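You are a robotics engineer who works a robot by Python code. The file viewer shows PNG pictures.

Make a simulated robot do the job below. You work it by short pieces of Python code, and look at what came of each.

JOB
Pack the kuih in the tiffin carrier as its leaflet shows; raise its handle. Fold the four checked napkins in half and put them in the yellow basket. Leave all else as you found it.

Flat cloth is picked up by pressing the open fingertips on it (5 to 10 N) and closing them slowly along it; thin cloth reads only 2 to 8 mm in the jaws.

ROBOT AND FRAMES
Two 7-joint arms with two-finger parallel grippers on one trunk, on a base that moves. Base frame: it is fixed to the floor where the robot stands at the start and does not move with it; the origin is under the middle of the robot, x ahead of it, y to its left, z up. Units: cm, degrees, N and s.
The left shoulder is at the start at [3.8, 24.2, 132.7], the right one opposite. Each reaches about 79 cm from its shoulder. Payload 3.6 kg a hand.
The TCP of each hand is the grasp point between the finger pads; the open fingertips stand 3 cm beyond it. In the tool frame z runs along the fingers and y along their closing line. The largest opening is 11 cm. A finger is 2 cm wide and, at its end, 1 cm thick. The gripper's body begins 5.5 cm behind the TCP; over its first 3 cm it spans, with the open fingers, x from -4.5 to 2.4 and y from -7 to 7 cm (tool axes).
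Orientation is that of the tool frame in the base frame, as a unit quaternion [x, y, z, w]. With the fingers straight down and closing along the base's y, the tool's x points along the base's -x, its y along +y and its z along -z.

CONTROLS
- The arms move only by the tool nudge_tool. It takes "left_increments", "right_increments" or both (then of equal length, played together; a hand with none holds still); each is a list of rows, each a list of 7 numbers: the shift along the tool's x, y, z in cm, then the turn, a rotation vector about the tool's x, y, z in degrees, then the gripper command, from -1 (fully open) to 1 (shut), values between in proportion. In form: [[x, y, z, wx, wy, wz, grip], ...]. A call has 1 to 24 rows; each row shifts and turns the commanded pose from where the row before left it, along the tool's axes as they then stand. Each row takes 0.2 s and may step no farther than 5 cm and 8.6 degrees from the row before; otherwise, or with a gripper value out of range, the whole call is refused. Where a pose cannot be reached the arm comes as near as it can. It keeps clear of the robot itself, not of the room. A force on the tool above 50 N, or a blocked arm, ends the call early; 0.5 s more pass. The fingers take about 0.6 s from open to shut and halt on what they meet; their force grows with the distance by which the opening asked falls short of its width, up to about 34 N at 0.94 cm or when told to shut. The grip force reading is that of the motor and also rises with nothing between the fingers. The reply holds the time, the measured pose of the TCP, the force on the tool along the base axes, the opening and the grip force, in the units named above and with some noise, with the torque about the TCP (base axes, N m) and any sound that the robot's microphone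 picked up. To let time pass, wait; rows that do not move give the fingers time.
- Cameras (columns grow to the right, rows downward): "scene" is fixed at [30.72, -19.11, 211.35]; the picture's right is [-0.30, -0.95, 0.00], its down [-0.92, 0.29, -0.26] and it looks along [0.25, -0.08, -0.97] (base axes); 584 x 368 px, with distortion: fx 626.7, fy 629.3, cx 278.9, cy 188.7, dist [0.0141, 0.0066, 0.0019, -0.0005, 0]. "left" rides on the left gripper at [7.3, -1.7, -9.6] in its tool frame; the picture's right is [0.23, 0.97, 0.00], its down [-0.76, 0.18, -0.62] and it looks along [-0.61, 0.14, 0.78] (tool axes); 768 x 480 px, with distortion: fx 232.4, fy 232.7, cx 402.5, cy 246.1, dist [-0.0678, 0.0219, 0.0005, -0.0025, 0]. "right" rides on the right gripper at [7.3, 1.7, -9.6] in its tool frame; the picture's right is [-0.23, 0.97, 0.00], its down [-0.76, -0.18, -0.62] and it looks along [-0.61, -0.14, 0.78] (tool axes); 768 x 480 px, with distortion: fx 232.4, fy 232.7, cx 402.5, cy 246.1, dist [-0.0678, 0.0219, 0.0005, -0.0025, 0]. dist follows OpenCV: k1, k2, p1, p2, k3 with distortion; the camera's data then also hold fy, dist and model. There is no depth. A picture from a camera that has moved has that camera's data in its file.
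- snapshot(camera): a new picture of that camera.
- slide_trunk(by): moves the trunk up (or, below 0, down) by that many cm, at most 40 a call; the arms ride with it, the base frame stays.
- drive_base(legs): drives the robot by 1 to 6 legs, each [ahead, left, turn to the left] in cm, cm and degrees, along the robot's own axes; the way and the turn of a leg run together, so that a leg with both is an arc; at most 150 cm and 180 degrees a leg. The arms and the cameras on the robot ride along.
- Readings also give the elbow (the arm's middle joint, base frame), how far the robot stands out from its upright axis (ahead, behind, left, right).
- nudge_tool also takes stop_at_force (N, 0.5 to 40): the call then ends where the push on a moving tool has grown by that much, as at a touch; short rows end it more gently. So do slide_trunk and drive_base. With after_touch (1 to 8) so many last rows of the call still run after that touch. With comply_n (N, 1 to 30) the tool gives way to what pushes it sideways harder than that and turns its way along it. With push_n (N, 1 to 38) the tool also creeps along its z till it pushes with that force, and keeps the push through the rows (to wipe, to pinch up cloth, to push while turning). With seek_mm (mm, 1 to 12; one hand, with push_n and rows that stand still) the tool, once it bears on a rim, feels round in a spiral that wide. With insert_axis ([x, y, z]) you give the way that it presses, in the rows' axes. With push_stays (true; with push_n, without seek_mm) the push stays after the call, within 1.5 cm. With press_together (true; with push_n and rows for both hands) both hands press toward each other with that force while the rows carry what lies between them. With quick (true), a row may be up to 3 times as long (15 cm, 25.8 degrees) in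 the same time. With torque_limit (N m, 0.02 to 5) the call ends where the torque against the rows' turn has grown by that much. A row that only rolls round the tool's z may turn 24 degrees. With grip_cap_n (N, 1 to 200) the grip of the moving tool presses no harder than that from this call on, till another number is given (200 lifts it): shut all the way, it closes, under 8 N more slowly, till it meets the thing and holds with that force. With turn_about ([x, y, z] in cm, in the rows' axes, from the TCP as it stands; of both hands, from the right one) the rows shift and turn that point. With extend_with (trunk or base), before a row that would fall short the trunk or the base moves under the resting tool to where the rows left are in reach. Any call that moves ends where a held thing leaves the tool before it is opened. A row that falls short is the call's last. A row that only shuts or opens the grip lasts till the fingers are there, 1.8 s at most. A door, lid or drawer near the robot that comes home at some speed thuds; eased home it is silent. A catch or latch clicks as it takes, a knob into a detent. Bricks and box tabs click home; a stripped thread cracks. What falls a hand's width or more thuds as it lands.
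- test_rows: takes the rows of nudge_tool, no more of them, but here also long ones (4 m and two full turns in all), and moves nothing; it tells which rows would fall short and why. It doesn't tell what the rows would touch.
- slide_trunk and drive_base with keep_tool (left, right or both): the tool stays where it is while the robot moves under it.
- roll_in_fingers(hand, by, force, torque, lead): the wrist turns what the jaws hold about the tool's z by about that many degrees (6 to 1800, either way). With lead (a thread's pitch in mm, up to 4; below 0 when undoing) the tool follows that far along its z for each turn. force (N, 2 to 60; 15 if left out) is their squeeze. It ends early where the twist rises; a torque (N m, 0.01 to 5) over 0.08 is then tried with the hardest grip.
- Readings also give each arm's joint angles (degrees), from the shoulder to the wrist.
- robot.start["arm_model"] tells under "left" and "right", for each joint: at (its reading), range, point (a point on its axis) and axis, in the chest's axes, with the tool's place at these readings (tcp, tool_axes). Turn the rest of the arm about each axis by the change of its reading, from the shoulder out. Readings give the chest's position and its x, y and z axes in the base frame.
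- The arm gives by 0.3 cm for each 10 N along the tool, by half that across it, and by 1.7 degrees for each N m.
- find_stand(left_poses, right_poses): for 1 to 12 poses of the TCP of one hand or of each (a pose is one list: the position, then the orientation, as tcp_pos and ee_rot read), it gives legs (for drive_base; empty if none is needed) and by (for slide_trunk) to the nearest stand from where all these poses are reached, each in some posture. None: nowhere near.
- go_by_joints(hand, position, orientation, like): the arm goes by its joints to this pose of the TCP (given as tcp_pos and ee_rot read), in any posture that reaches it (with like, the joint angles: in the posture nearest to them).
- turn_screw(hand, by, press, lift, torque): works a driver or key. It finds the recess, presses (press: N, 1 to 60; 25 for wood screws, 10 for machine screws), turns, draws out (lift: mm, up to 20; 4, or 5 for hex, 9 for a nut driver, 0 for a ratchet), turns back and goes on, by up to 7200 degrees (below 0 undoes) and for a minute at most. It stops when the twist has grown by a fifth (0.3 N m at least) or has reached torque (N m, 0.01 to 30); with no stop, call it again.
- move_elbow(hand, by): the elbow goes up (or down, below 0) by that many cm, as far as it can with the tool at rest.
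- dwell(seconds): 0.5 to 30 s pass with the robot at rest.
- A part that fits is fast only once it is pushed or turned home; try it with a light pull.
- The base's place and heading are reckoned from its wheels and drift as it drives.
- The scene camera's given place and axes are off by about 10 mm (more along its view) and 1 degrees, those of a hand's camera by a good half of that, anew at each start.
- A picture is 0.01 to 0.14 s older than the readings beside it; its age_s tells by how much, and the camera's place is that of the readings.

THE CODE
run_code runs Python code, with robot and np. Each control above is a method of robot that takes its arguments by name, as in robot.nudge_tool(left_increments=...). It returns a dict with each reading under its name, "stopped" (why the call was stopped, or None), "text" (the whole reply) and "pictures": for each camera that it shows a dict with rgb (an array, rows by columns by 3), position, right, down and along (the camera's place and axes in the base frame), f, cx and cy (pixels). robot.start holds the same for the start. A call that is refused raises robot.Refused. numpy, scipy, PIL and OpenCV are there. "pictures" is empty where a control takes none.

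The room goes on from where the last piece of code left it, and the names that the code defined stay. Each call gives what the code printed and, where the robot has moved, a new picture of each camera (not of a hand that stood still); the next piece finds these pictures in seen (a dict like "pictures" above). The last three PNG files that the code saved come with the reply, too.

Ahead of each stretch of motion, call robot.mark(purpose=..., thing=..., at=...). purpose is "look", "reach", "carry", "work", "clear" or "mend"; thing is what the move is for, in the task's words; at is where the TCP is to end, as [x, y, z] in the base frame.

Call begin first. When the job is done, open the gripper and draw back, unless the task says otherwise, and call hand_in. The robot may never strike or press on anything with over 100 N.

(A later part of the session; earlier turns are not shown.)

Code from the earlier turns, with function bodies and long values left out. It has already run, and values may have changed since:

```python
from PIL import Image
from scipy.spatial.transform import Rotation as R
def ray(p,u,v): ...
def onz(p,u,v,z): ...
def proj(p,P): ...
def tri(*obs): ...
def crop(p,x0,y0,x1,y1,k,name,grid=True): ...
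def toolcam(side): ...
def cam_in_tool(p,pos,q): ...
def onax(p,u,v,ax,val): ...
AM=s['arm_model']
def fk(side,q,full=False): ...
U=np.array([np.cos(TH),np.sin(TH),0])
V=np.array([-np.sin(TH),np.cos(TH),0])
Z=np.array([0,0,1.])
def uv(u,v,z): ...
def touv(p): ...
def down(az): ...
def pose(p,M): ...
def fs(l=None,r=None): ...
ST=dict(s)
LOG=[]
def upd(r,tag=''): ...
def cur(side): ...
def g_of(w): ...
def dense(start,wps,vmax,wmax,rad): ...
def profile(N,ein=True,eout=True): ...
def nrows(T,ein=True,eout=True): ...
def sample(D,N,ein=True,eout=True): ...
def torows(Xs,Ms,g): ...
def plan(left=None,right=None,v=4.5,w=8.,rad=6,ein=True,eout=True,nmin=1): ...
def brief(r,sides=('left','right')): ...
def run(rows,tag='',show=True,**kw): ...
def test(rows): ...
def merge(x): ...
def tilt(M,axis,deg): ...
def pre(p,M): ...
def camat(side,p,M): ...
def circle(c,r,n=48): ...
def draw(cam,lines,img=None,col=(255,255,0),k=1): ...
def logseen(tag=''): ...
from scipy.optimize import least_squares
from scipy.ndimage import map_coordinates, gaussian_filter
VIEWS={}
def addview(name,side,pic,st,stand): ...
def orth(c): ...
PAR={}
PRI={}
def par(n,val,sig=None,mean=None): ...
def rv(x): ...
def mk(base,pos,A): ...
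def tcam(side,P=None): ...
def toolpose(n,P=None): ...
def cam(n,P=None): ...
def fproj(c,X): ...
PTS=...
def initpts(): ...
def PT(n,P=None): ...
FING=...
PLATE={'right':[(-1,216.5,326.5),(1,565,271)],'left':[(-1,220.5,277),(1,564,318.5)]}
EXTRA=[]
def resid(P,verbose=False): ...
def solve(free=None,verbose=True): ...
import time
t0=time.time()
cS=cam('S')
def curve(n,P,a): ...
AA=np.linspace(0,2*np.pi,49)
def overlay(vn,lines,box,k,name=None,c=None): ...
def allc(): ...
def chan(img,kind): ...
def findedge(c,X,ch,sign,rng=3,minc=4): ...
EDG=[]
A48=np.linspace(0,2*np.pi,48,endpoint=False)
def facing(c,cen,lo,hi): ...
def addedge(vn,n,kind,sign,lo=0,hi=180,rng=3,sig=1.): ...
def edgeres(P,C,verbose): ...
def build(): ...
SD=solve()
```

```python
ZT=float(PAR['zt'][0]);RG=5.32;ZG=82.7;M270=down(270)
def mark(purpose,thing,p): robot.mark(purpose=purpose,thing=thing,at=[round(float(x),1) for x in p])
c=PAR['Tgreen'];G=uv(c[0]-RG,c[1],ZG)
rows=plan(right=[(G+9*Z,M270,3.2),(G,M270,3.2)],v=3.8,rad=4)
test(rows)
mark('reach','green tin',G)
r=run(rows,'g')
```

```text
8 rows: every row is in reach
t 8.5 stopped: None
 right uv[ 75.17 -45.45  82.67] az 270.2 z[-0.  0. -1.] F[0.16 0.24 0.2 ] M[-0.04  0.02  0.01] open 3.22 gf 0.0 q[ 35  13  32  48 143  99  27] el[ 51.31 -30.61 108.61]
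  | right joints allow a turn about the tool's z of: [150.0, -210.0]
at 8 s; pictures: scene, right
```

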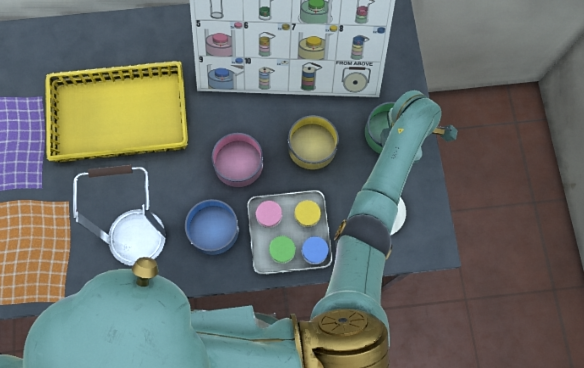

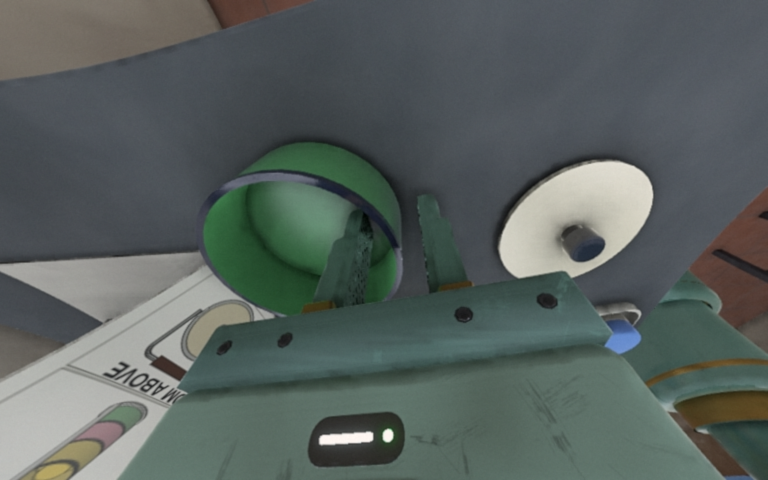

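```python
def newviews(tag,stand=1,sides=('left','right','scene')):
    P=logseen(tag);out=[]
    for sd in sides:
        if sd in P:
            n=sd[0].upper()+tag;addview(n,sd,P[sd],ST,stand);out.append(n)
            if sd!='scene': par('e'+n,np.zeros(6),[.12,.12,.12,.15,.15,.15])
    return out
print(newviews('3',sides=('right',)))
overlay('R3',allc(),(180,120,680,340),4,'a.png')
```

```text
['R3']
at 8 s; pictures: a.png
```

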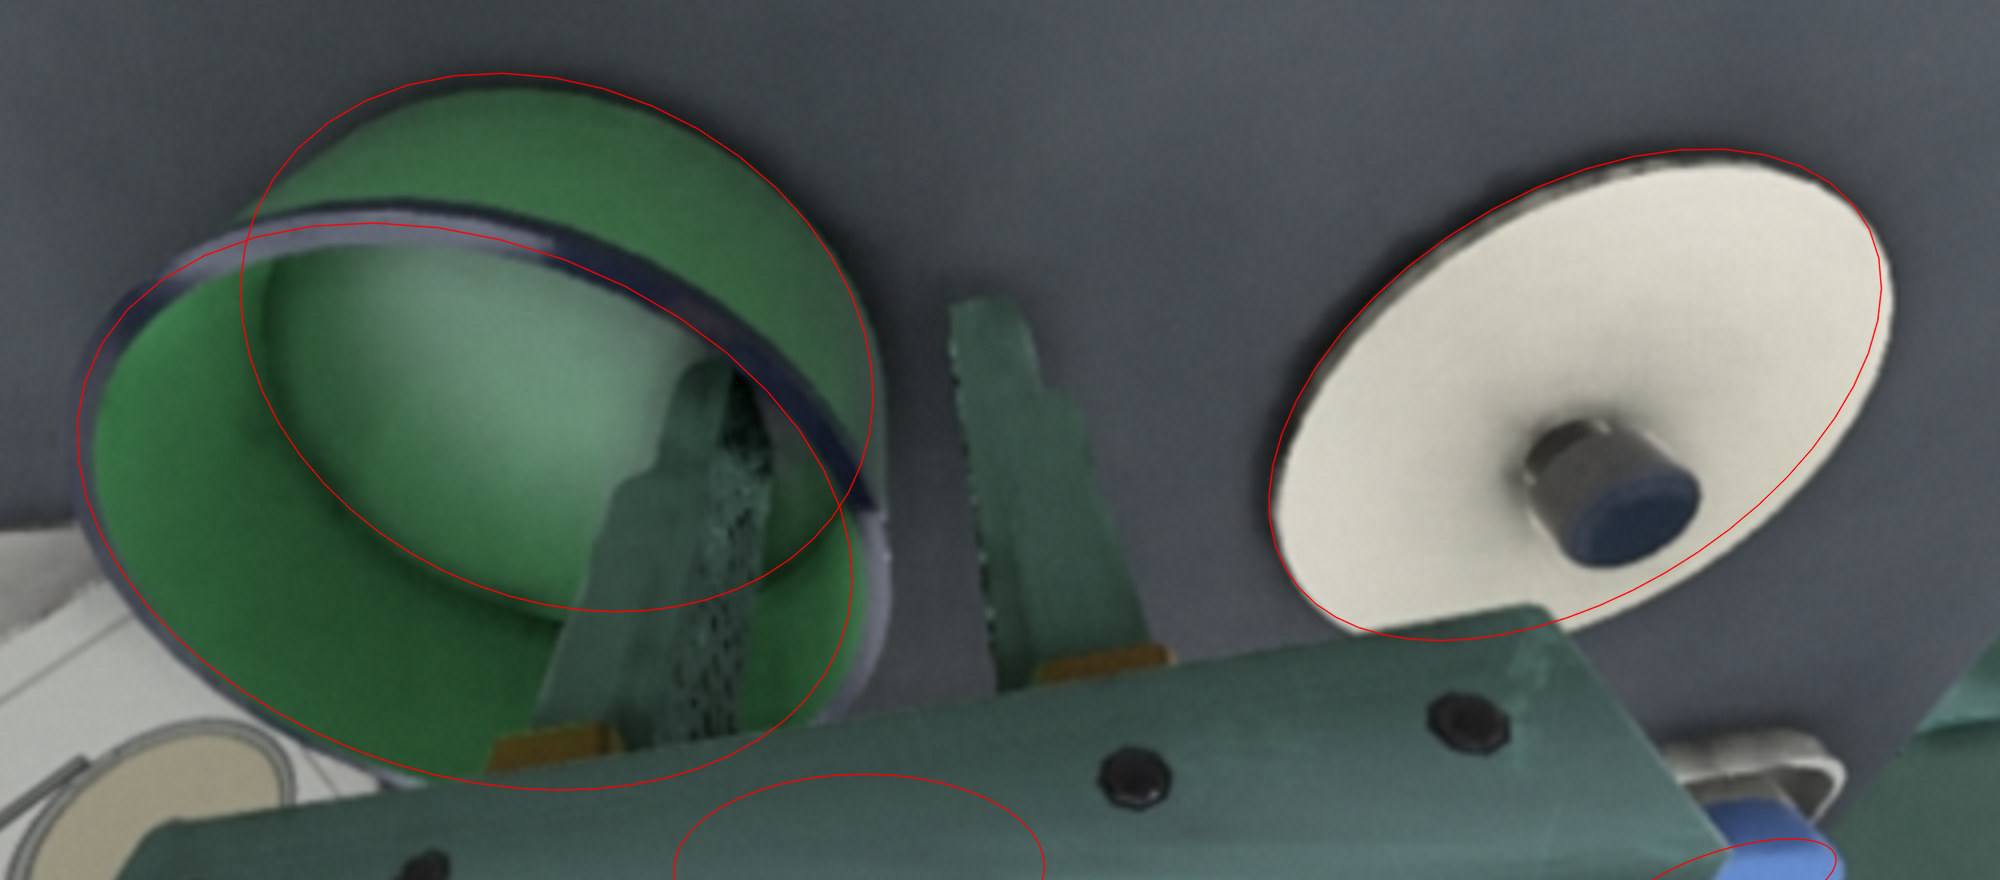

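```python
def build3():
    build();addedge('R3','Tgreen','green',-1,75,125,6,1.5);addedge('R3','Bgreen','green',-1,0,45,6,1.5);addedge('R3','lid','lum',-1,0,140,6,1.5)
build3();solve(verbose=False);build3();EDG[:]=[e for e in EDG];SD=solve(verbose=False)
for k in('cright','cS','zt','eR2','eR3','tin','lid','base','Tgreen','kuih'): print(k,PAR[k])
p,M=toolpose('R3');print('tin centre in tool',M.T@(uv(*PAR['Tgreen'],PAR['zt'][0])-p))
overlay('R3',allc(),(180,120,680,340),4,'a.png')
```

```text
cost 63.1 976
cost 53.4 971
cright [ 0.17  0.28 -0.04 -0.51  1.33  0.44]
cS [-0.32 -0.62  0.19  0.51  0.59  0.59]
zt [77.79]
eR2 [-0.04  0.07 -0.09 -0.    0.03  0.02]
eR3 [ 0.04 -0.1  -0.02  0.01 -0.06  0.  ]
tin [5.04 5.16 0.2  5.48]
lid [ 62.55 -40.34   0.88   5.52]
base [63.48 12.82  0.33  6.13]
Tgreen [ 80.43 -45.32]
kuih [3.07 2.73]
tin centre in tool [-0.19 -5.21  4.85]
at 8 s; pictures: a.png
```

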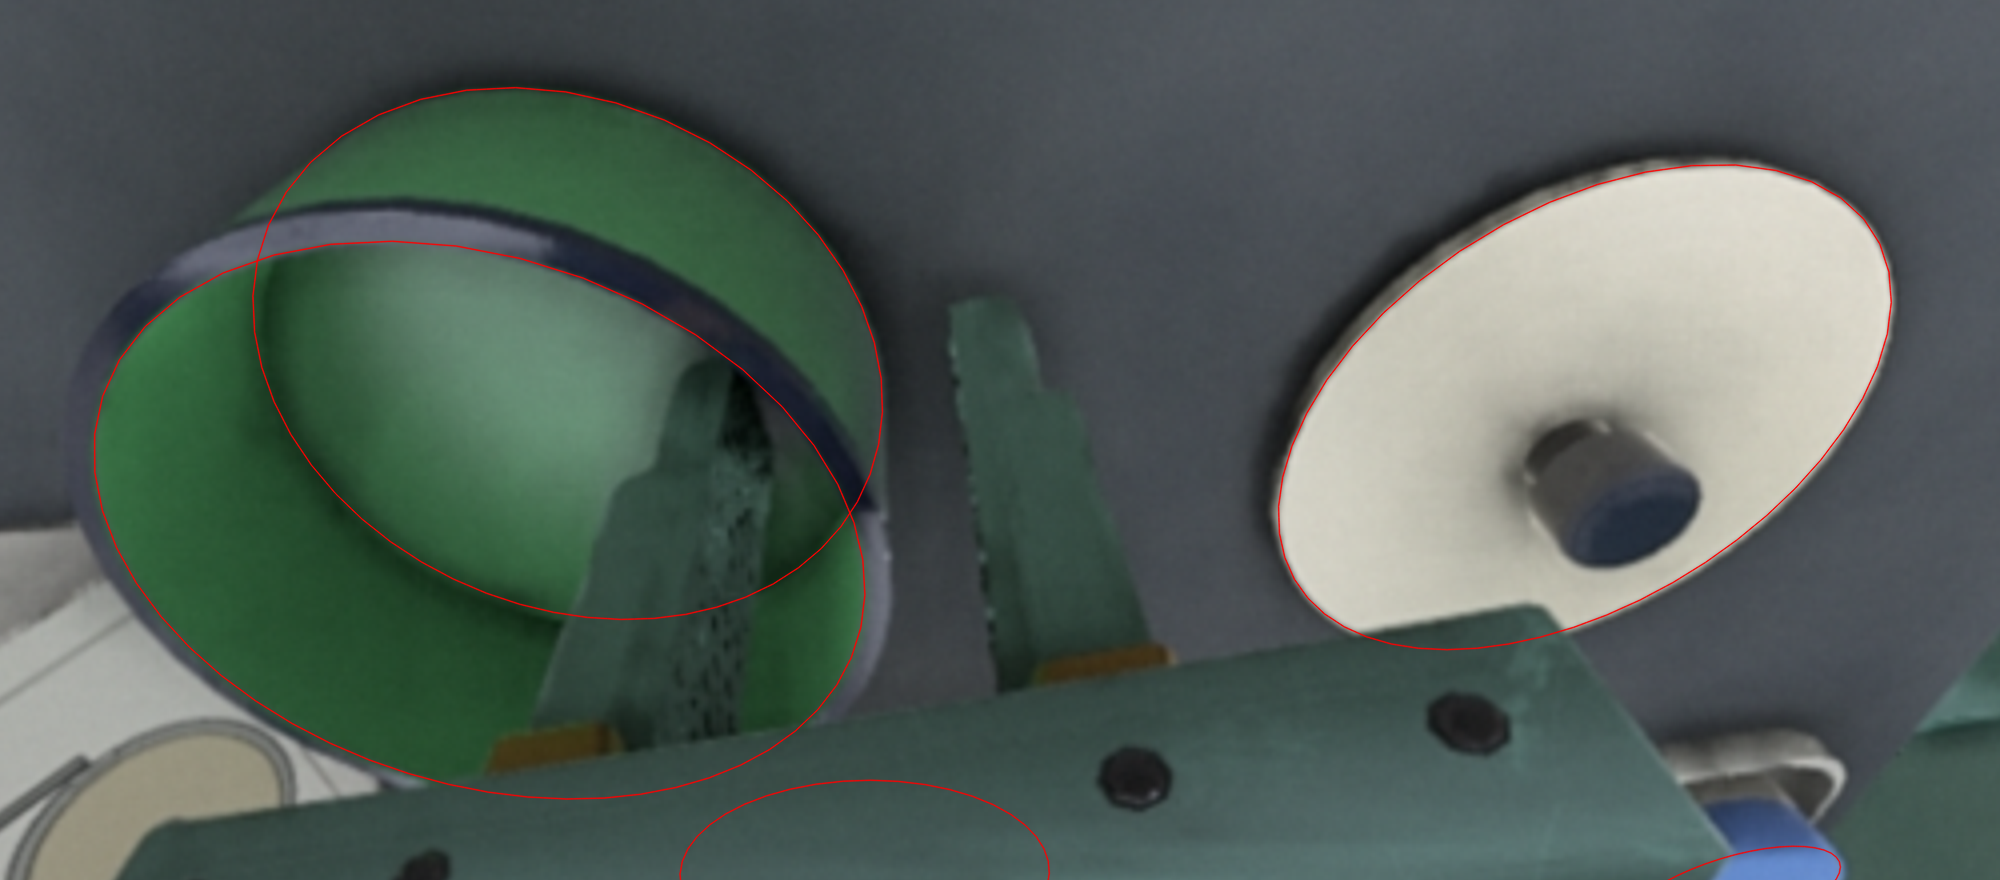

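```python
FC=np.array([63.46,12.85])
def grip(side,w,**kw):
    return run({side:[[0,0,0,0,0,0,g_of(w)]]},**kw)
r=grip('right',0)
p,M=cur('right')
H=uv(FC[0]-5.33,FC[1]-0.15,107.3)
rows=plan(right=[(p+12*Z,M270,0),(uv(60,-8,107.5),M270,0),(H,M270,0)],v=4.2,rad=[7,9])
test(rows)
```

```text
t 9.0 stopped: None
 right uv[ 75.21 -45.42  82.72] az 270.3 z[-0.  0. -1.] F[-0.49  0.92  1.1 ] M[ 0.01 -0.04  0.08] open 0.23 gf 33.6 q[ 35  13  32  48 142  99  27] el[ 51.31 -30.61 108.61]
  | right joints allow a turn about the tool's z of: [150.0, -210.0]
20 rows: right hand would fall short: row 13, 14 (row 13: joint 5, 6 at its end (1 is at the shoulder); short by 1.0 cm and 0.0 degrees; another posture of the arm reaches the last pose; with extend_with the robot looks for a place from which the rows are in reach)
at 9 s; pictures: scene, right
```

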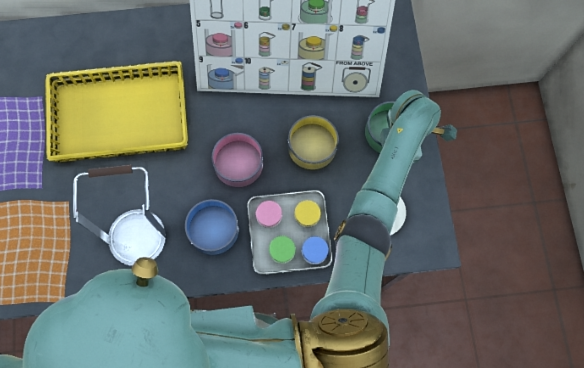

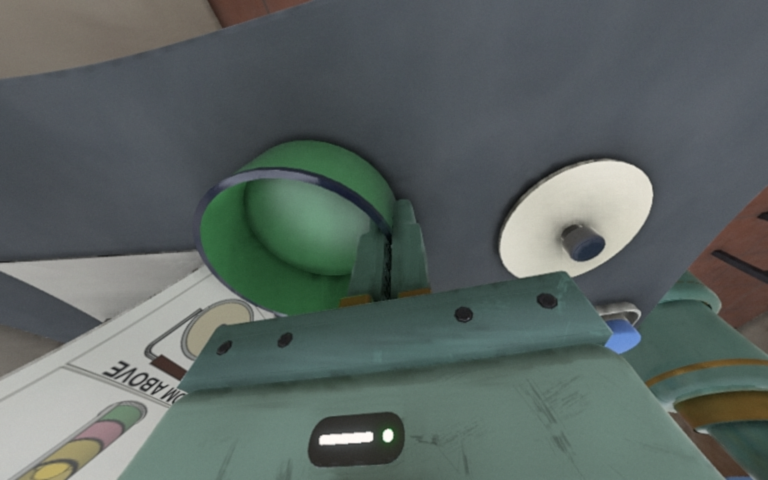

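```python
def chest(): return np.array(ST['chest position'],float),np.array(ST['chest axes'],float).T
def ik(side,p,M,q0,q3=None,cp=None,CM=None):
    if cp is None: cp,CM=chest()
    pt=CM.T@(p-cp);Mt=CM.T@M;q=np.array(q0,float)
    if q3 is not None: q[2]=q3
    fr=[0,1,3,4,5,6] if q3 is not None else list(range(7))
    for it in range(40):
        P,Mm,pts,axs=fk(side,q,True)
        e=np.r_[pt-P,20*R.from_matrix(Mt@Mm.T).as_rotvec()]
        if np.abs(e).max()<.01: return q
        J=np.r_[np.cross(axs,P-pts).T,20*axs.T][:,fr]
        d=np.degrees(J.T@np.linalg.solve(J@J.T+.5*np.eye(6),e));q[fr]+=d*min(1,25/np.abs(d).max())
    return None
def inlim(side,q): rg=np.array(AM[side]['range']);return min((q-rg[:,0]).min(),(rg[:,1]-q).min())
def sweep(side,p,M,q0,q3s=range(-70,81,15),cp=None,CM=None):
    if cp is None: cp,CM=chest()
    for q3 in q3s:
        q=ik(side,p,M,q0,q3,cp,CM)
        if q is None: continue
        P,Mm,pts,axs=fk(side,q,True);el=touv(CM@pts[3]+cp);w=touv(p-19*M[:,2]);d=el-w
        print('  ',np.round(q).astype(int),'margin %.0f'%inlim(side,q),'elbow',el,'forearm az %.0f slope %.0f'%(np.degrees(np.arctan2(d[1],d[0]))%360,np.degrees(np.arcsin(d[2]/np.linalg.norm(d)))))
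q0=ST['right_joint angles']
for n,p,M in(('hover',H,M270),('mid',uv(60,-8,107.5),M270),('low',uv(58.1,12.8,83.2),M270),('kuih',uv(63.5,12.8,83.3),down(230))):
    print(n);sweep('right',p,M,q0,range(-45,61,15))
```

```text
hover
   [  18 -107   45   99   57   70   74] margin -84 elbow [ 33.15   8.34 140.24] forearm az 190 slope 29
   [  41 -103   60   99   60   80   69] margin -80 elbow [ 31.54   8.91 137.06] forearm az 188 slope 22
mid
   [  2 -68   0 130  61 130   6] margin -45 elbow [ 35.82   6.76 120.71] forearm az 149 slope -12
   [  9 -82  15 130  68 107  15] margin -59 elbow [ 36.44   8.71 127.85] forearm az 145 slope 3
   [ 22 -85  30 130  69 102  17] margin -62 elbow [ 36.76   8.92 129.77] forearm az 144 slope 6
   [ 36 -87  45 130  69 100  17] margin -64 elbow [ 36.93   8.97 130.58] forearm az 144 slope 8
   [ 51 -87  60 130  69  98  18] margin -64 elbow [ 37.03   8.98 131.06] forearm az 144 slope 9
low
   [ 11 -21 -45  70 136 110 103] margin 2 elbow [ 39.23  -8.99 104.87] forearm az 229 slope 5
   [  3 -31 -30  70 121 105  93] margin -8 elbow [ 35.66  -4.95 106.56] forearm az 218 slope 9
   [ -3 -42 -15  70 109  95  86] margin -19 elbow [ 33.67  -0.79 109.7 ] forearm az 209 slope 15
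   [ -5 -52   0  70 100  83  83] margin -29 elbow [ 33.44   2.62 113.4 ] forearm az 202 slope 23
   [ -3 -61  15  70  92  73  82] margin -38 elbow [ 34.34   4.83 116.67] forearm az 199 slope 30
   [  3 -67  30  70  87  65  82] margin -44 elbow [ 35.62   6.07 119.13] forearm az 197 slope 36
   [ 11 -71  45  70  83  59  83] margin -48 elbow [ 36.87   6.72 120.9 ] forearm az 196 slope 40
   [ 21 -73  60  70  79  54  84] margin -50 elbow [ 38.     7.07 122.22] forearm az 196 slope 44
kuih
   [ 23 -21 -45  58 147 105 146] margin 2 elbow [ 44.73  -8.79 106.77] forearm az 229 slope 9
   [ 17 -29 -30  58 131 103 137] margin -6 elbow [ 41.92  -5.82 107.37] forearm az 221 slope 10
   [ 13 -37 -15  58 118  98 130] margin -14 elbow [ 39.98  -2.68 109.04] forearm az 213 slope 13
   [ 11 -45   0  58 107  90 126] margin -22 elbow [ 39.11   0.12 111.38] forearm az 207 slope 18
   [ 13 -53  15  58  98  82 124] margin -30 elbow [ 39.15   2.25 113.86] forearm az 203 slope 24
   [ 17 -58  30  58  90  75 124] margin -35 elbow [ 39.75   3.69 116.11] forearm az 201 slope 28
   [ 23 -62  45  58  84  68 124] margin -39 elbow [ 40.61   4.59 118.  ] forearm az 200 slope 33
   [ 30 -65  60  58  78  63 125] margin -42 elbow [ 41.58   5.12 119.58] forearm az 199 slope 37
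at 9 s; pictures: none, as the robot has not moved
```

```python
def elbow_at(side,Wc,sw):
    S_=np.array(AM[side]['point'][1]);d=Wc-S_;D=np.linalg.norm(d);n=d/D;a,b=31.34,28.95
    if D>a+b-.05: return None
    x=(a*a-b*b+D*D)/(2*D);h=np.sqrt(a*a-x*x)
    e1=-Z+n*n[2];e1/=np.linalg.norm(e1);e2=np.cross(n,e1)*(-1 if side=='right' else 1)
    return S_+x*n+h*(np.cos(np.radians(sw))*e1+np.sin(np.radians(sw))*e2)
def iksw(side,p,M,sw,q0,cp=None,CM=None):
    if cp is None: cp,CM=chest()
    pt=CM.T@(p-cp);Mt=CM.T@M;E=elbow_at(side,pt-19*Mt[:,2],sw)
    if E is None: return None
    q=np.array(q0,float)
    for it in range(60):
        P,Mm,pts,axs=fk(side,q,True)
        e=np.r_[pt-P,20*R.from_matrix(Mt@Mm.T).as_rotvec(),.3*(E-pts[3])]
        Je=np.zeros((3,7));Je[:,:3]=.3*np.cross(axs[:3],pts[3]-pts[:3]).T
        J=np.r_[np.cross(axs,P-pts).T,20*axs.T,Je]
        d=np.degrees(np.linalg.solve(J.T@J+.2*np.eye(7),J.T@e));q+=d*min(1,20/np.abs(d).max())
        if np.abs(d).max()<.02: break
    return (q+180)%360-180 if np.abs(e).max()<.2 else None
def sweep(side,p,M,q0,sws=range(-15,106,15),cp=None,CM=None):
    if cp is None: cp,CM=chest()
    for sw in sws:
        q=iksw(side,p,M,sw,q0,cp,CM)
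        if q is None: continue
        q0=q
        P,Mm,pts,axs=fk(side,q,True);el=touv(CM@pts[3]+cp);w=touv(p-19*M[:,2]);d=el-w
        print('  sw',sw,np.round(q).astype(int),'margin %.0f'%inlim(side,q),'elbow',el,'forearm az %.0f slope %.0f'%(np.degrees(np.arctan2(d[1],d[0]))%360,np.degrees(np.arcsin(d[2]/np.linalg.norm(d)))),'ax6',touv(CM@axs[5]))
for n,p,M in(('hover',H,M270),('mid',uv(60,-8,107.5),M270),('mid2',uv(70,-8,104),M270),('low',uv(58.1,12.8,83.2),M270),('kuih',uv(63.5,12.8,83.3),down(230))):
    print(n);sweep('right',p,M,q0)
```

```text
hover
  sw 45 [ 53 -11 -69  99 151 168 104] margin -4 elbow [ 56.81 -13.47 113.99] forearm az 267 slope -25 ax6 [-0.2   0.84 -0.5 ]
  sw 60 [  63   -8  -78   99 -172  140  135] margin -8 elbow [ 60.02 -15.02 118.15] forearm az 274 slope -16 ax6 [-0.61  0.61 -0.5 ]
  sw 75 [  74   -6  -86   99 -149  122  152] margin 15 elbow [ 62.32 -15.76 123.05] forearm az 278 slope -6 ax6 [-0.77  0.41 -0.5 ]
  sw 90 [  85   -6  -95   99 -131  105  164] margin 8 elbow [ 63.55 -15.67 128.38] forearm az 281 slope 4 ax6 [-0.83  0.25 -0.5 ]
  sw 105 [  96   -8 -104   99 -115   89  171] margin 1 elbow [ 63.63 -14.73 133.77] forearm az 281 slope 15 ax6 [-0.86  0.13 -0.5 ]
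mid
  sw 60 [  55   29  -64  130  128 -151   60] margin 13 elbow [ 56.47 -34.74 115.97] forearm az 262 slope -21 ax6 [ 0.43  0.75 -0.5 ]
  sw 75 [  69   33  -79  130  117 -125   47] margin 14 elbow [ 58.83 -36.58 122.01] forearm az 268 slope -9 ax6 [ 0.59  0.64 -0.5 ]
  sw 90 [  85   34  -95  130  112 -105   40] margin 14 elbow [ 60.49 -36.88 128.53] forearm az 271 slope 4 ax6 [ 0.66  0.56 -0.5 ]
  sw 105 [ 100   31 -110  130  109  -87   34] margin 14 elbow [ 61.34 -35.62 135.09] forearm az 273 slope 17 ax6 [ 0.72  0.49 -0.5 ]
mid2
  sw 45 [ 46  19 -49 107 160 158  82] margin 4 elbow [ 55.14 -30.21 111.87] forearm az 236 slope -23 ax6 [ 0.12  0.86 -0.5 ]
  sw 60 [  56   26  -63  107 -170  135  108] margin -6 elbow [ 57.45 -33.2  116.28] forearm az 244 slope -13 ax6 [-0.27  0.82 -0.5 ]
  sw 75 [  69   30  -78  107 -150  117  125] margin 14 elbow [ 59.46 -34.92 121.45] forearm az 249 slope -3 ax6 [-0.5   0.71 -0.5 ]
  sw 90 [  82   30  -94  107 -133  100  137] margin 31 elbow [ 61.05 -35.24 127.02] forearm az 252 slope 8 ax6 [-0.63  0.59 -0.5 ]
  sw 105 [  95   28 -110  107 -118   84  145] margin 27 elbow [ 62.11 -34.14 132.63] forearm az 253 slope 19 ax6 [-0.71  0.5  -0.5 ]
low
  sw -15 [  8 -24 -40  70 131 109  99] margin -1 elbow [ 37.9   -7.71 105.24] forearm az 225 slope 6 ax6 [-0.14  0.86 -0.5 ]
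  sw 0 [ 14 -18 -50  70 142 111 107] margin 5 elbow [ 40.74 -10.23 104.68] forearm az 233 slope 5 ax6 [-0.25  0.83 -0.5 ]
  sw 15 [ 21 -13 -61  70 154 110 116] margin 10 elbow [ 43.96 -12.31 104.93] forearm az 241 slope 5 ax6 [-0.38  0.78 -0.5 ]
  sw 30 [ 29 -10 -72  70 168 106 126] margin -4 elbow [ 47.34 -13.81 105.98] forearm az 248 slope 8 ax6 [-0.51  0.7  -0.5 ]
  sw 45 [  37   -8  -83   70 -178  101  137] margin -14 elbow [ 50.64 -14.61 107.76] forearm az 255 slope 11 ax6 [-0.63  0.59 -0.5 ]
  sw 60 [  46   -8  -95   70 -164   93  147] margin 0 elbow [ 53.65 -14.68 110.15] forearm az 261 slope 16 ax6 [-0.73  0.47 -0.5 ]
  sw 75 [  54  -10 -106   70 -150   85  156] margin 13 elbow [ 56.16 -14.   112.97] forearm az 266 slope 22 ax6 [-0.79  0.35 -0.5 ]
  sw 90 [  62  -13 -117   70 -136   75  165] margin 7 elbow [ 58.   -12.62 116.05] forearm az 270 slope 29 ax6 [-0.84  0.23 -0.5 ]
  sw 105 [  69  -17 -128   70 -122   65  172] margin 0 elbow [ 59.03 -10.63 119.17] forearm az 272 slope 36 ax6 [-0.86  0.13 -0.5 ]
kuih
  sw -15 [ 17 -28 -32  58 133 104 138] margin -5 elbow [ 42.2   -6.18 107.24] forearm az 222 slope 10 ax6 [-0.12  0.86 -0.5 ]
  sw 0 [ 22 -22 -43  58 145 105 145] margin 1 elbow [ 44.33  -8.43 106.78] forearm az 228 slope 9 ax6 [-0.22  0.84 -0.5 ]
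  sw 15 [ 28 -18 -54  58 158 104 152] margin 5 elbow [ 46.78 -10.36 107.  ] forearm az 234 slope 9 ax6 [-0.33  0.8  -0.5 ]
  sw 30 [ 34 -14 -66  58 171 101 161] margin -7 elbow [ 49.38 -11.85 107.89] forearm az 240 slope 11 ax6 [-0.45  0.74 -0.5 ]
  sw 45 [  41  -12  -78   58 -174   97  170] margin -10 elbow [ 51.96 -12.79 109.39] forearm az 246 slope 14 ax6 [-0.55  0.66 -0.5 ]
  sw 60 [  48  -11  -90   58 -160   90  178] margin -6 elbow [ 54.35 -13.12 111.39] forearm az 251 slope 18 ax6 [-0.65  0.58 -0.5 ]
  sw 75 [  55  -12 -102   58 -146   83 -174] margin -2 elbow [ 56.37 -12.82 113.76] forearm az 254 slope 23 ax6 [-0.72  0.48 -0.5 ]
  sw 90 [  62  -14 -113   58 -131   74 -167] margin 5 elbow [ 57.89 -11.9  116.33] forearm az 257 slope 29 ax6 [-0.77  0.4  -0.5 ]
  sw 105 [  68  -17 -125   58 -116   65 -162] margin 6 elbow [ 58.82 -10.43 118.93] forearm az 259 slope 35 ax6 [-0.8   0.33 -0.5 ]
at 9 s; pictures: none, as the robot has not moved
```

```python
def pathpts(side,rows):
    p,M=cur(side);out=[(p,M)]
    for r_ in rows[side]:
        p=p+M@np.array(r_[:3]);M=M@rv(r_[3:6]);out.append((p,M))
    return out
def uprights():
    a=touv(PT('upL'));b=touv(PT('upR'))
    return np.array([[q[0]+du,q[1]+dv] for q,dv in((a,-.14),(b,.14)) for du in(-1,0,1)])
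def tinclear(rows):
    pp=pathpts('right',rows);c=np.array([touv(p+M@np.array([0,-5.33,4.85])) for p,M in pp])
    c=np.concatenate([np.linspace(c[i],c[i+1],6) for i in range(len(c)-1)])
    d=np.linalg.norm(c[:,None,:2]-uprights()[None],axis=2).min(1)-5.5
    print('upright clearance %.2f at'%d.min(),c[d.argmin()])
    for n in('green','yellow','pink','blue'):
        m=np.linalg.norm(c[:,:2]-PAR['T'+n],axis=1)<11.5
        if m.any(): print(' over',n,'min gap %.1f'%(c[m,2].min()-83))
p,M=cur('right')
E=uv(FC[0]-6-5.33,FC[1]-0.1,88.3)
rows=plan(right=[(p+9*Z,M270,0),(uv(56,-12,92),M270,0),(uv(49,3,91),M270,0),(uv(49.3,12,89.3),M270,0),(E,M270,0)],v=4.0,rad=[6,10,5,2.5])
tinclear(rows);test(rows)
```

```text
upright clearance 2.04 at [57.46 12.75 83.45]
 over green min gap -5.1
 over yellow min gap 3.9
 over blue min gap 2.9
21 rows: right hand would fall short: row 17 (row 17: the arm would meet the robot's body; short by 3.6 cm and 0.0 degrees; another posture of the arm reaches the last pose; with extend_with the robot looks for a place from which the rows are in reach)
at 9 s; pictures: scene
```

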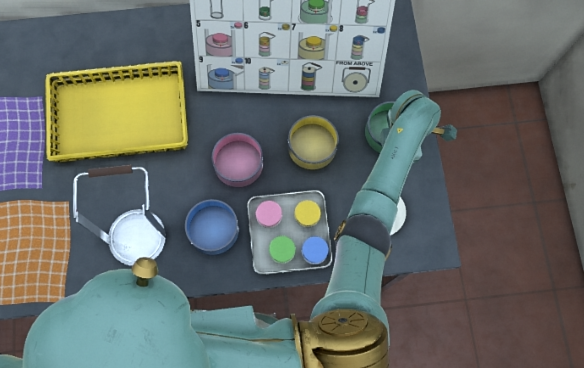

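```python
def trows(side,wps,w=0):
    p,M=cur(side);rows=[]
    for q,N in wps:
        rows.append([float(x) for x in np.r_[M.T@(q-p),np.degrees(R.from_matrix(M.T@N).as_rotvec()),g_of(w)]]);p,M=q,N
    return robot.test_rows(**{side+'_increments':rows})['text'][:230]
p,M=cur('right');pre_=[(p+9*Z,M270),(uv(62,-12,92),M270)]
for q in [(58.1,12.8,83.2),(58.1,12.8,88),(58.1,12.8,95),(58.1,12.8,100),(58.1,12.8,104),(58.1,12.8,107),(55,12.8,88),(52,12.8,88),(50,12.8,88),(50,7,88),(50,7,95),(52,12.8,95),(63.5,12.8,83.3)]:
    print(q,trows('right',pre_+[(uv(*q),M270)]))
```

```text
(58.1, 12.8, 83.2) right hand would fall short: row 3 (row 3: the arm would meet the robot's body; short by 15.4 cm and 0.0 degrees; another posture of the arm reaches the last pose; with extend_with the robot looks for a place from which the rows a
(58.1, 12.8, 88) right hand would fall short: row 3 (row 3: the arm would meet the robot's body; short by 13.8 cm and 0.0 degrees; another posture of the arm reaches the last pose; with extend_with the robot looks for a place from which the rows a
(58.1, 12.8, 95) right hand would fall short: row 3 (row 3: the arm would meet the robot's body; short by 9.2 cm and 0.0 degrees; another posture of the arm reaches the last pose; with extend_with the robot looks for a place from which the rows ar
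(58.1, 12.8, 100) every row is in reach
(58.1, 12.8, 104) every row is in reach
(58.1, 12.8, 107) every row is in reach
(55, 12.8, 88) right hand would fall short: row 3 (row 3: the arm would meet the robot's body; short by 16.3 cm and 0.0 degrees; another posture of the arm reaches the last pose; with extend_with the robot looks for a place from which the rows a
(52, 12.8, 88) right hand would fall short: row 3 (row 3: the arm would meet the robot's body; short by 15.8 cm and 0.0 degrees; another posture of the arm reaches the last pose; with extend_with the robot looks for a place from which the rows a
(50, 12.8, 88) right hand would fall short: row 3 (row 3: the arm would meet the robot's body; short by 15.1 cm and 0.0 degrees; another posture of the arm reaches the last pose; with extend_with the robot looks for a place from which the rows a
(50, 7, 88) right hand would fall short: row 3 (row 3: the arm would meet the robot's body; short by 6.8 cm and 0.0 degrees; another posture of the arm reaches the last pose; with extend_with the robot looks for a place from which the rows ar
(50, 7, 95) right hand would fall short: row 3 (row 3: the arm would meet the robot's body; short by 1.8 cm and 0.0 degrees; the last pose is in reach with the trunk moved by 5.0 cm; with extend_with the robot looks for a place from which the
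(52, 12.8, 95) right hand would fall short: row 3 (row 3: the arm would meet the robot's body; short by 12.3 cm and 0.0 degrees; another posture of the arm reaches the last pose; with extend_with the robot looks for a place from which the rows a
(63.5, 12.8, 83.3) right hand would fall short: row 3 (row 3: the arm would meet the robot's body; short by 16.3 cm and 0.0 degrees; another posture of the arm reaches the last pose; with extend_with the robot looks for a place from which the rows a
at 9 s; pictures: scene
```

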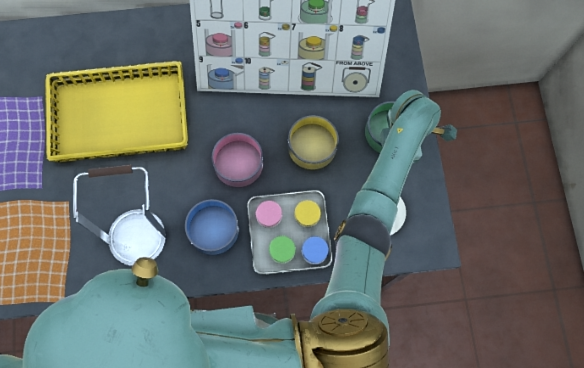

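```python
def basepose():
    x,y,h=ST['robot x, y, heading'];return np.array([x,y,0.]),rv([0,0,h])
def emu(stand,h=0):
    "maps a pose at the future stand (u,v,heading rel. table) to the same robot-relative pose now"
    b,Q=basepose();b2=uv(stand[0],stand[1],h);Q2=rv([0,0,-11.2+stand[2]])
    return lambda p,M:(b+Q@Q2.T@(p-b2),Q@Q2.T@M)
def tl(az,t):
    M=down(az);return M@rv([0,-t,0]) if (M@rv([0,-t,0]))[:,2]@M[:,0]<0 else M@rv([0,t,0])   # wrist leans toward tool +x
def tinpath(z): return [(uv(56,-8,max(z+2,92)),M270),(uv(49.5,3,max(z+2,91)),M270),(uv(49.5,12,max(z+2,89)),M270),(uv(52,12.8,max(z+2,88)),M270),(uv(58.1,12.8,z+2),M270),(uv(58.1,12.8,z),M270)]
def kpath(z,M): return [(uv(56,-8,max(z+5,90)),M),(uv(53,10,z+5),M),(uv(63.5,12.8,z+5),M),(uv(63.5,12.8,z),M)]
p,M=cur('right')
for stand in((22,18.5,15),(24,20,10),(27,23,0)):
    print(stand)
    for n,h,path in(('T1',0,tinpath(83)),('K1',0,[(uv(56.7,-18,82.7),down(250))]+kpath(83.3,down(240))),('T3',0,[(uv(74.2,-27.6,90),M270),(uv(74.2,-27.6,82.7),M270)]),('T4',8,tinpath(98)),('K4',8,kpath(98.3,down(240))),('lid',8,[(uv(62.6,-40.4,90),tl(130,22)),(uv(62.6,-40.4,82),tl(130,22))])):
        f=emu(stand,h);print('  ',n,trows('right',[(p+9*Z,M270)]+[f(*x) for x in path])[:130])
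```

```text
(22, 18.5, 15)
   T1 every row is in reach
   K1 every row is in reach
   T3 every row is in reach
   T4 every row is in reach
   K4 every row is in reach
   lid every row is in reach
(24, 20, 10)
   T1 every row is in reach
   K1 every row is in reach
   T3 every row is in reach
   T4 every row is in reach
   K4 every row is in reach
   lid every row is in reach
(27, 23, 0)
   T1 every row is in reach
   K1 every row is in reach
   T3 every row is in reach
   T4 every row is in reach
   K4 every row is in reach
   lid every row is in reach
at 9 s; pictures: scene
```

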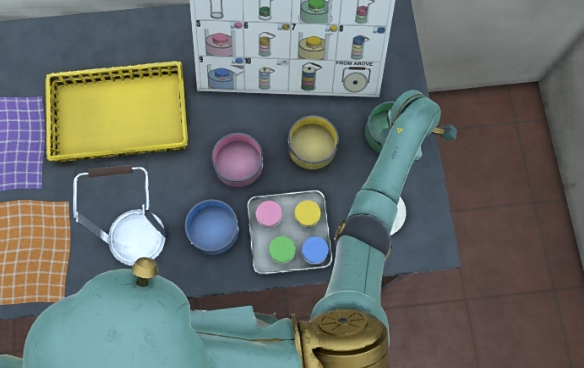

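```python
stand=(28,22.5,0)
p,M=cur('right')
for n,h,path in(('T1',0,tinpath(83)),('K1',0,[(uv(56.7,-18,82.7),down(250))]+kpath(83.3,down(240))),('T2',0,tinpath(88)),('T3',0,[(uv(74.2,-27.6,90),M270),(uv(74.2,-27.6,82.7),M270)]),('T3b',8,tinpath(93)),('K3',8,[(uv(63.7,-24.3,82.7),down(250))]),('T4',8,tinpath(98)),('K4',8,kpath(98.3,down(240))),('lid',8,[(uv(62.6,-40.4,90),tl(130,22)),(uv(62.6,-40.4,82),tl(130,22))])):
    f=emu(stand,h);print('  ',n,trows('right',[(p+9*Z,M270)]+[f(*x) for x in path])[:130])
print(trows('left',[emu(stand)(*cur('left'))],11))
print(touv(basepose()[0]))
```

```text
T1 every row is in reach
   K1 every row is in reach
   T2 every row is in reach
   T3 every row is in reach
   T3b every row is in reach
   K3 every row is in reach
   T4 every row is in reach
   K4 every row is in reach
   lid every row is in reach
every row is in reach
[29.15  2.52  0.  ]
at 9 s; pictures: scene
```

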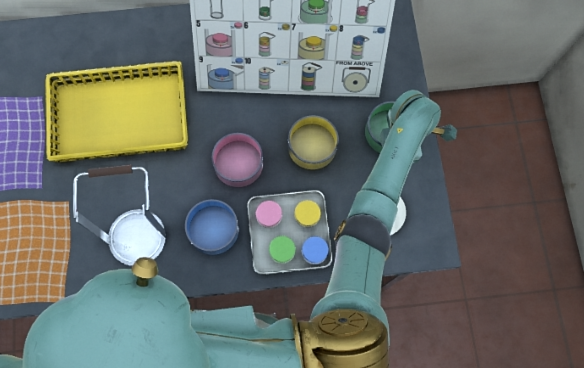

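```python
mark('carry','green tin',uv(58.1,12.8,83))
p,M=cur('right')
rows=plan(right=[(p+9.5*Z,M270,0),(uv(57,-29,92),M270,0)],v=4.2,rad=6)
r=run(rows,'lift')
if not r['stopped'] and r['right_opening']>0.1:
    r=upd(robot.drive_base(legs=[[-1,20,0]],keep_tool='left'));brief(r);print(touv(basepose()[0]),r['robot x, y, heading'])
```

```text
t 11.5 stopped: None
 right uv[ 57.07 -28.92  92.01] az 270.0 z[-0.   -0.01 -1.  ] F[-0.04 -0.31 -0.8 ] M[0.04 0.06 0.  ] open 0.23 gf 33.6 q[ -9   6  10 125 124 152  21] el[ 29.81 -26.01 101.79]
  | right joints allow a turn about the tool's z of: [30.0, -230.0]
t 16.1 stopped: None
 left uv[ 55.14  37.08 105.04] az 108.6 z[ 0.   -0.57 -0.82] F[0.1  0.02 0.  ] M[-0.01  0.01 -0.01] open 10.99 gf 0.0 q[ 11  49 -26 140 102 -98  12] el[ 37.2   69.04 111.9 ]
 right uv[56.08 -8.98 91.95] az 269.8 z[-0.  0. -1.] F[ 0.24  0.35 -0.6 ] M[-0.04  0.08  0.  ] open 0.23 gf 33.8 q[ -8   6  11 125 125 152  21] el[ 28.77  -5.81 101.71]
[28.01 22.11  0.  ] [31.77, 16.25, -11.0]
at 16 s; pictures: scene, right
```

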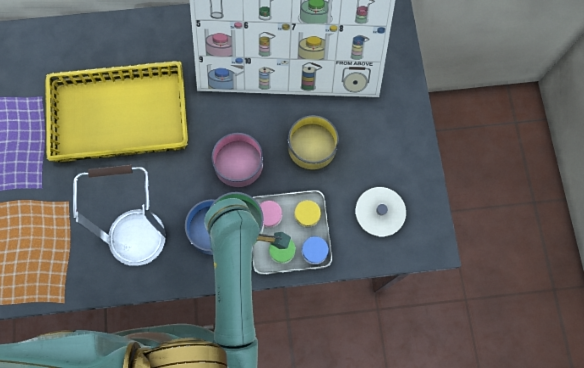

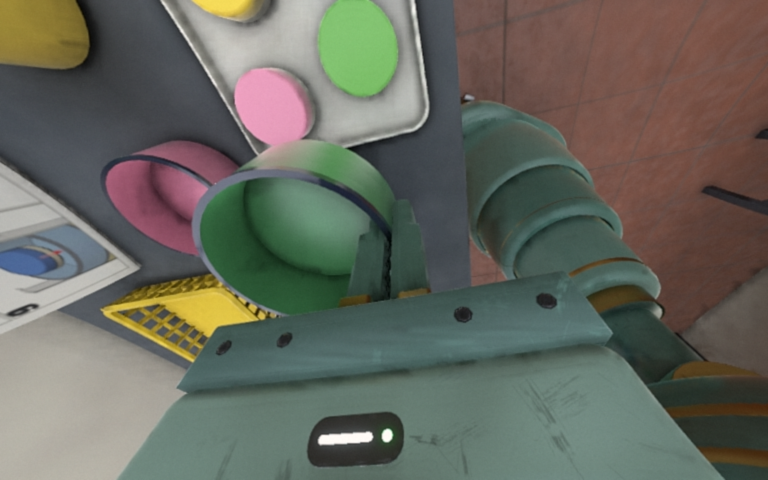

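```python
def snap(sd):
    r=robot.snapshot(camera=sd);return r['pictures'][sd]
def newviews(tag,stand,sides=('left','right','scene')):
    P=dict(seen)
    for sd in sides:
        P[sd]=snap(sd)
    LOG.append(dict(tag=tag,pics=P,st=dict(ST)))
    for sd in sides:
        n=sd[0].upper()+tag;addview(n,sd,P[sd],ST,stand)
        if sd!='scene': par('e'+n,np.zeros(6),[.12,.12,.12,.15,.15,.15])
    return P
par('d2',np.zeros(3),[.6,.6,.6])
P4=newviews('4',2,('left','right'))
def framelines(P=None):
    P=P or PAR;a=touv(PT('upL',P));b=touv(PT('upR',P));zt=P['zt'][0]
    return [[uv(q[0]-1,q[1],zt+.4),uv(q[0]-1,q[1],q[2]),uv(q[0]+1,q[1],q[2]),uv(q[0]+1,q[1],zt+.4)] for q in(a,b)]
overlay('R4',allc(),(0,0,480,370),4,'a.png');overlay('L4',allc()+framelines(),(330,120,480,300),7,'b.png')
crop(P4['left'],390,0,768,260,4,'c.png')
```

```text
at 16 s; pictures: a.png, b.png, c.png
```

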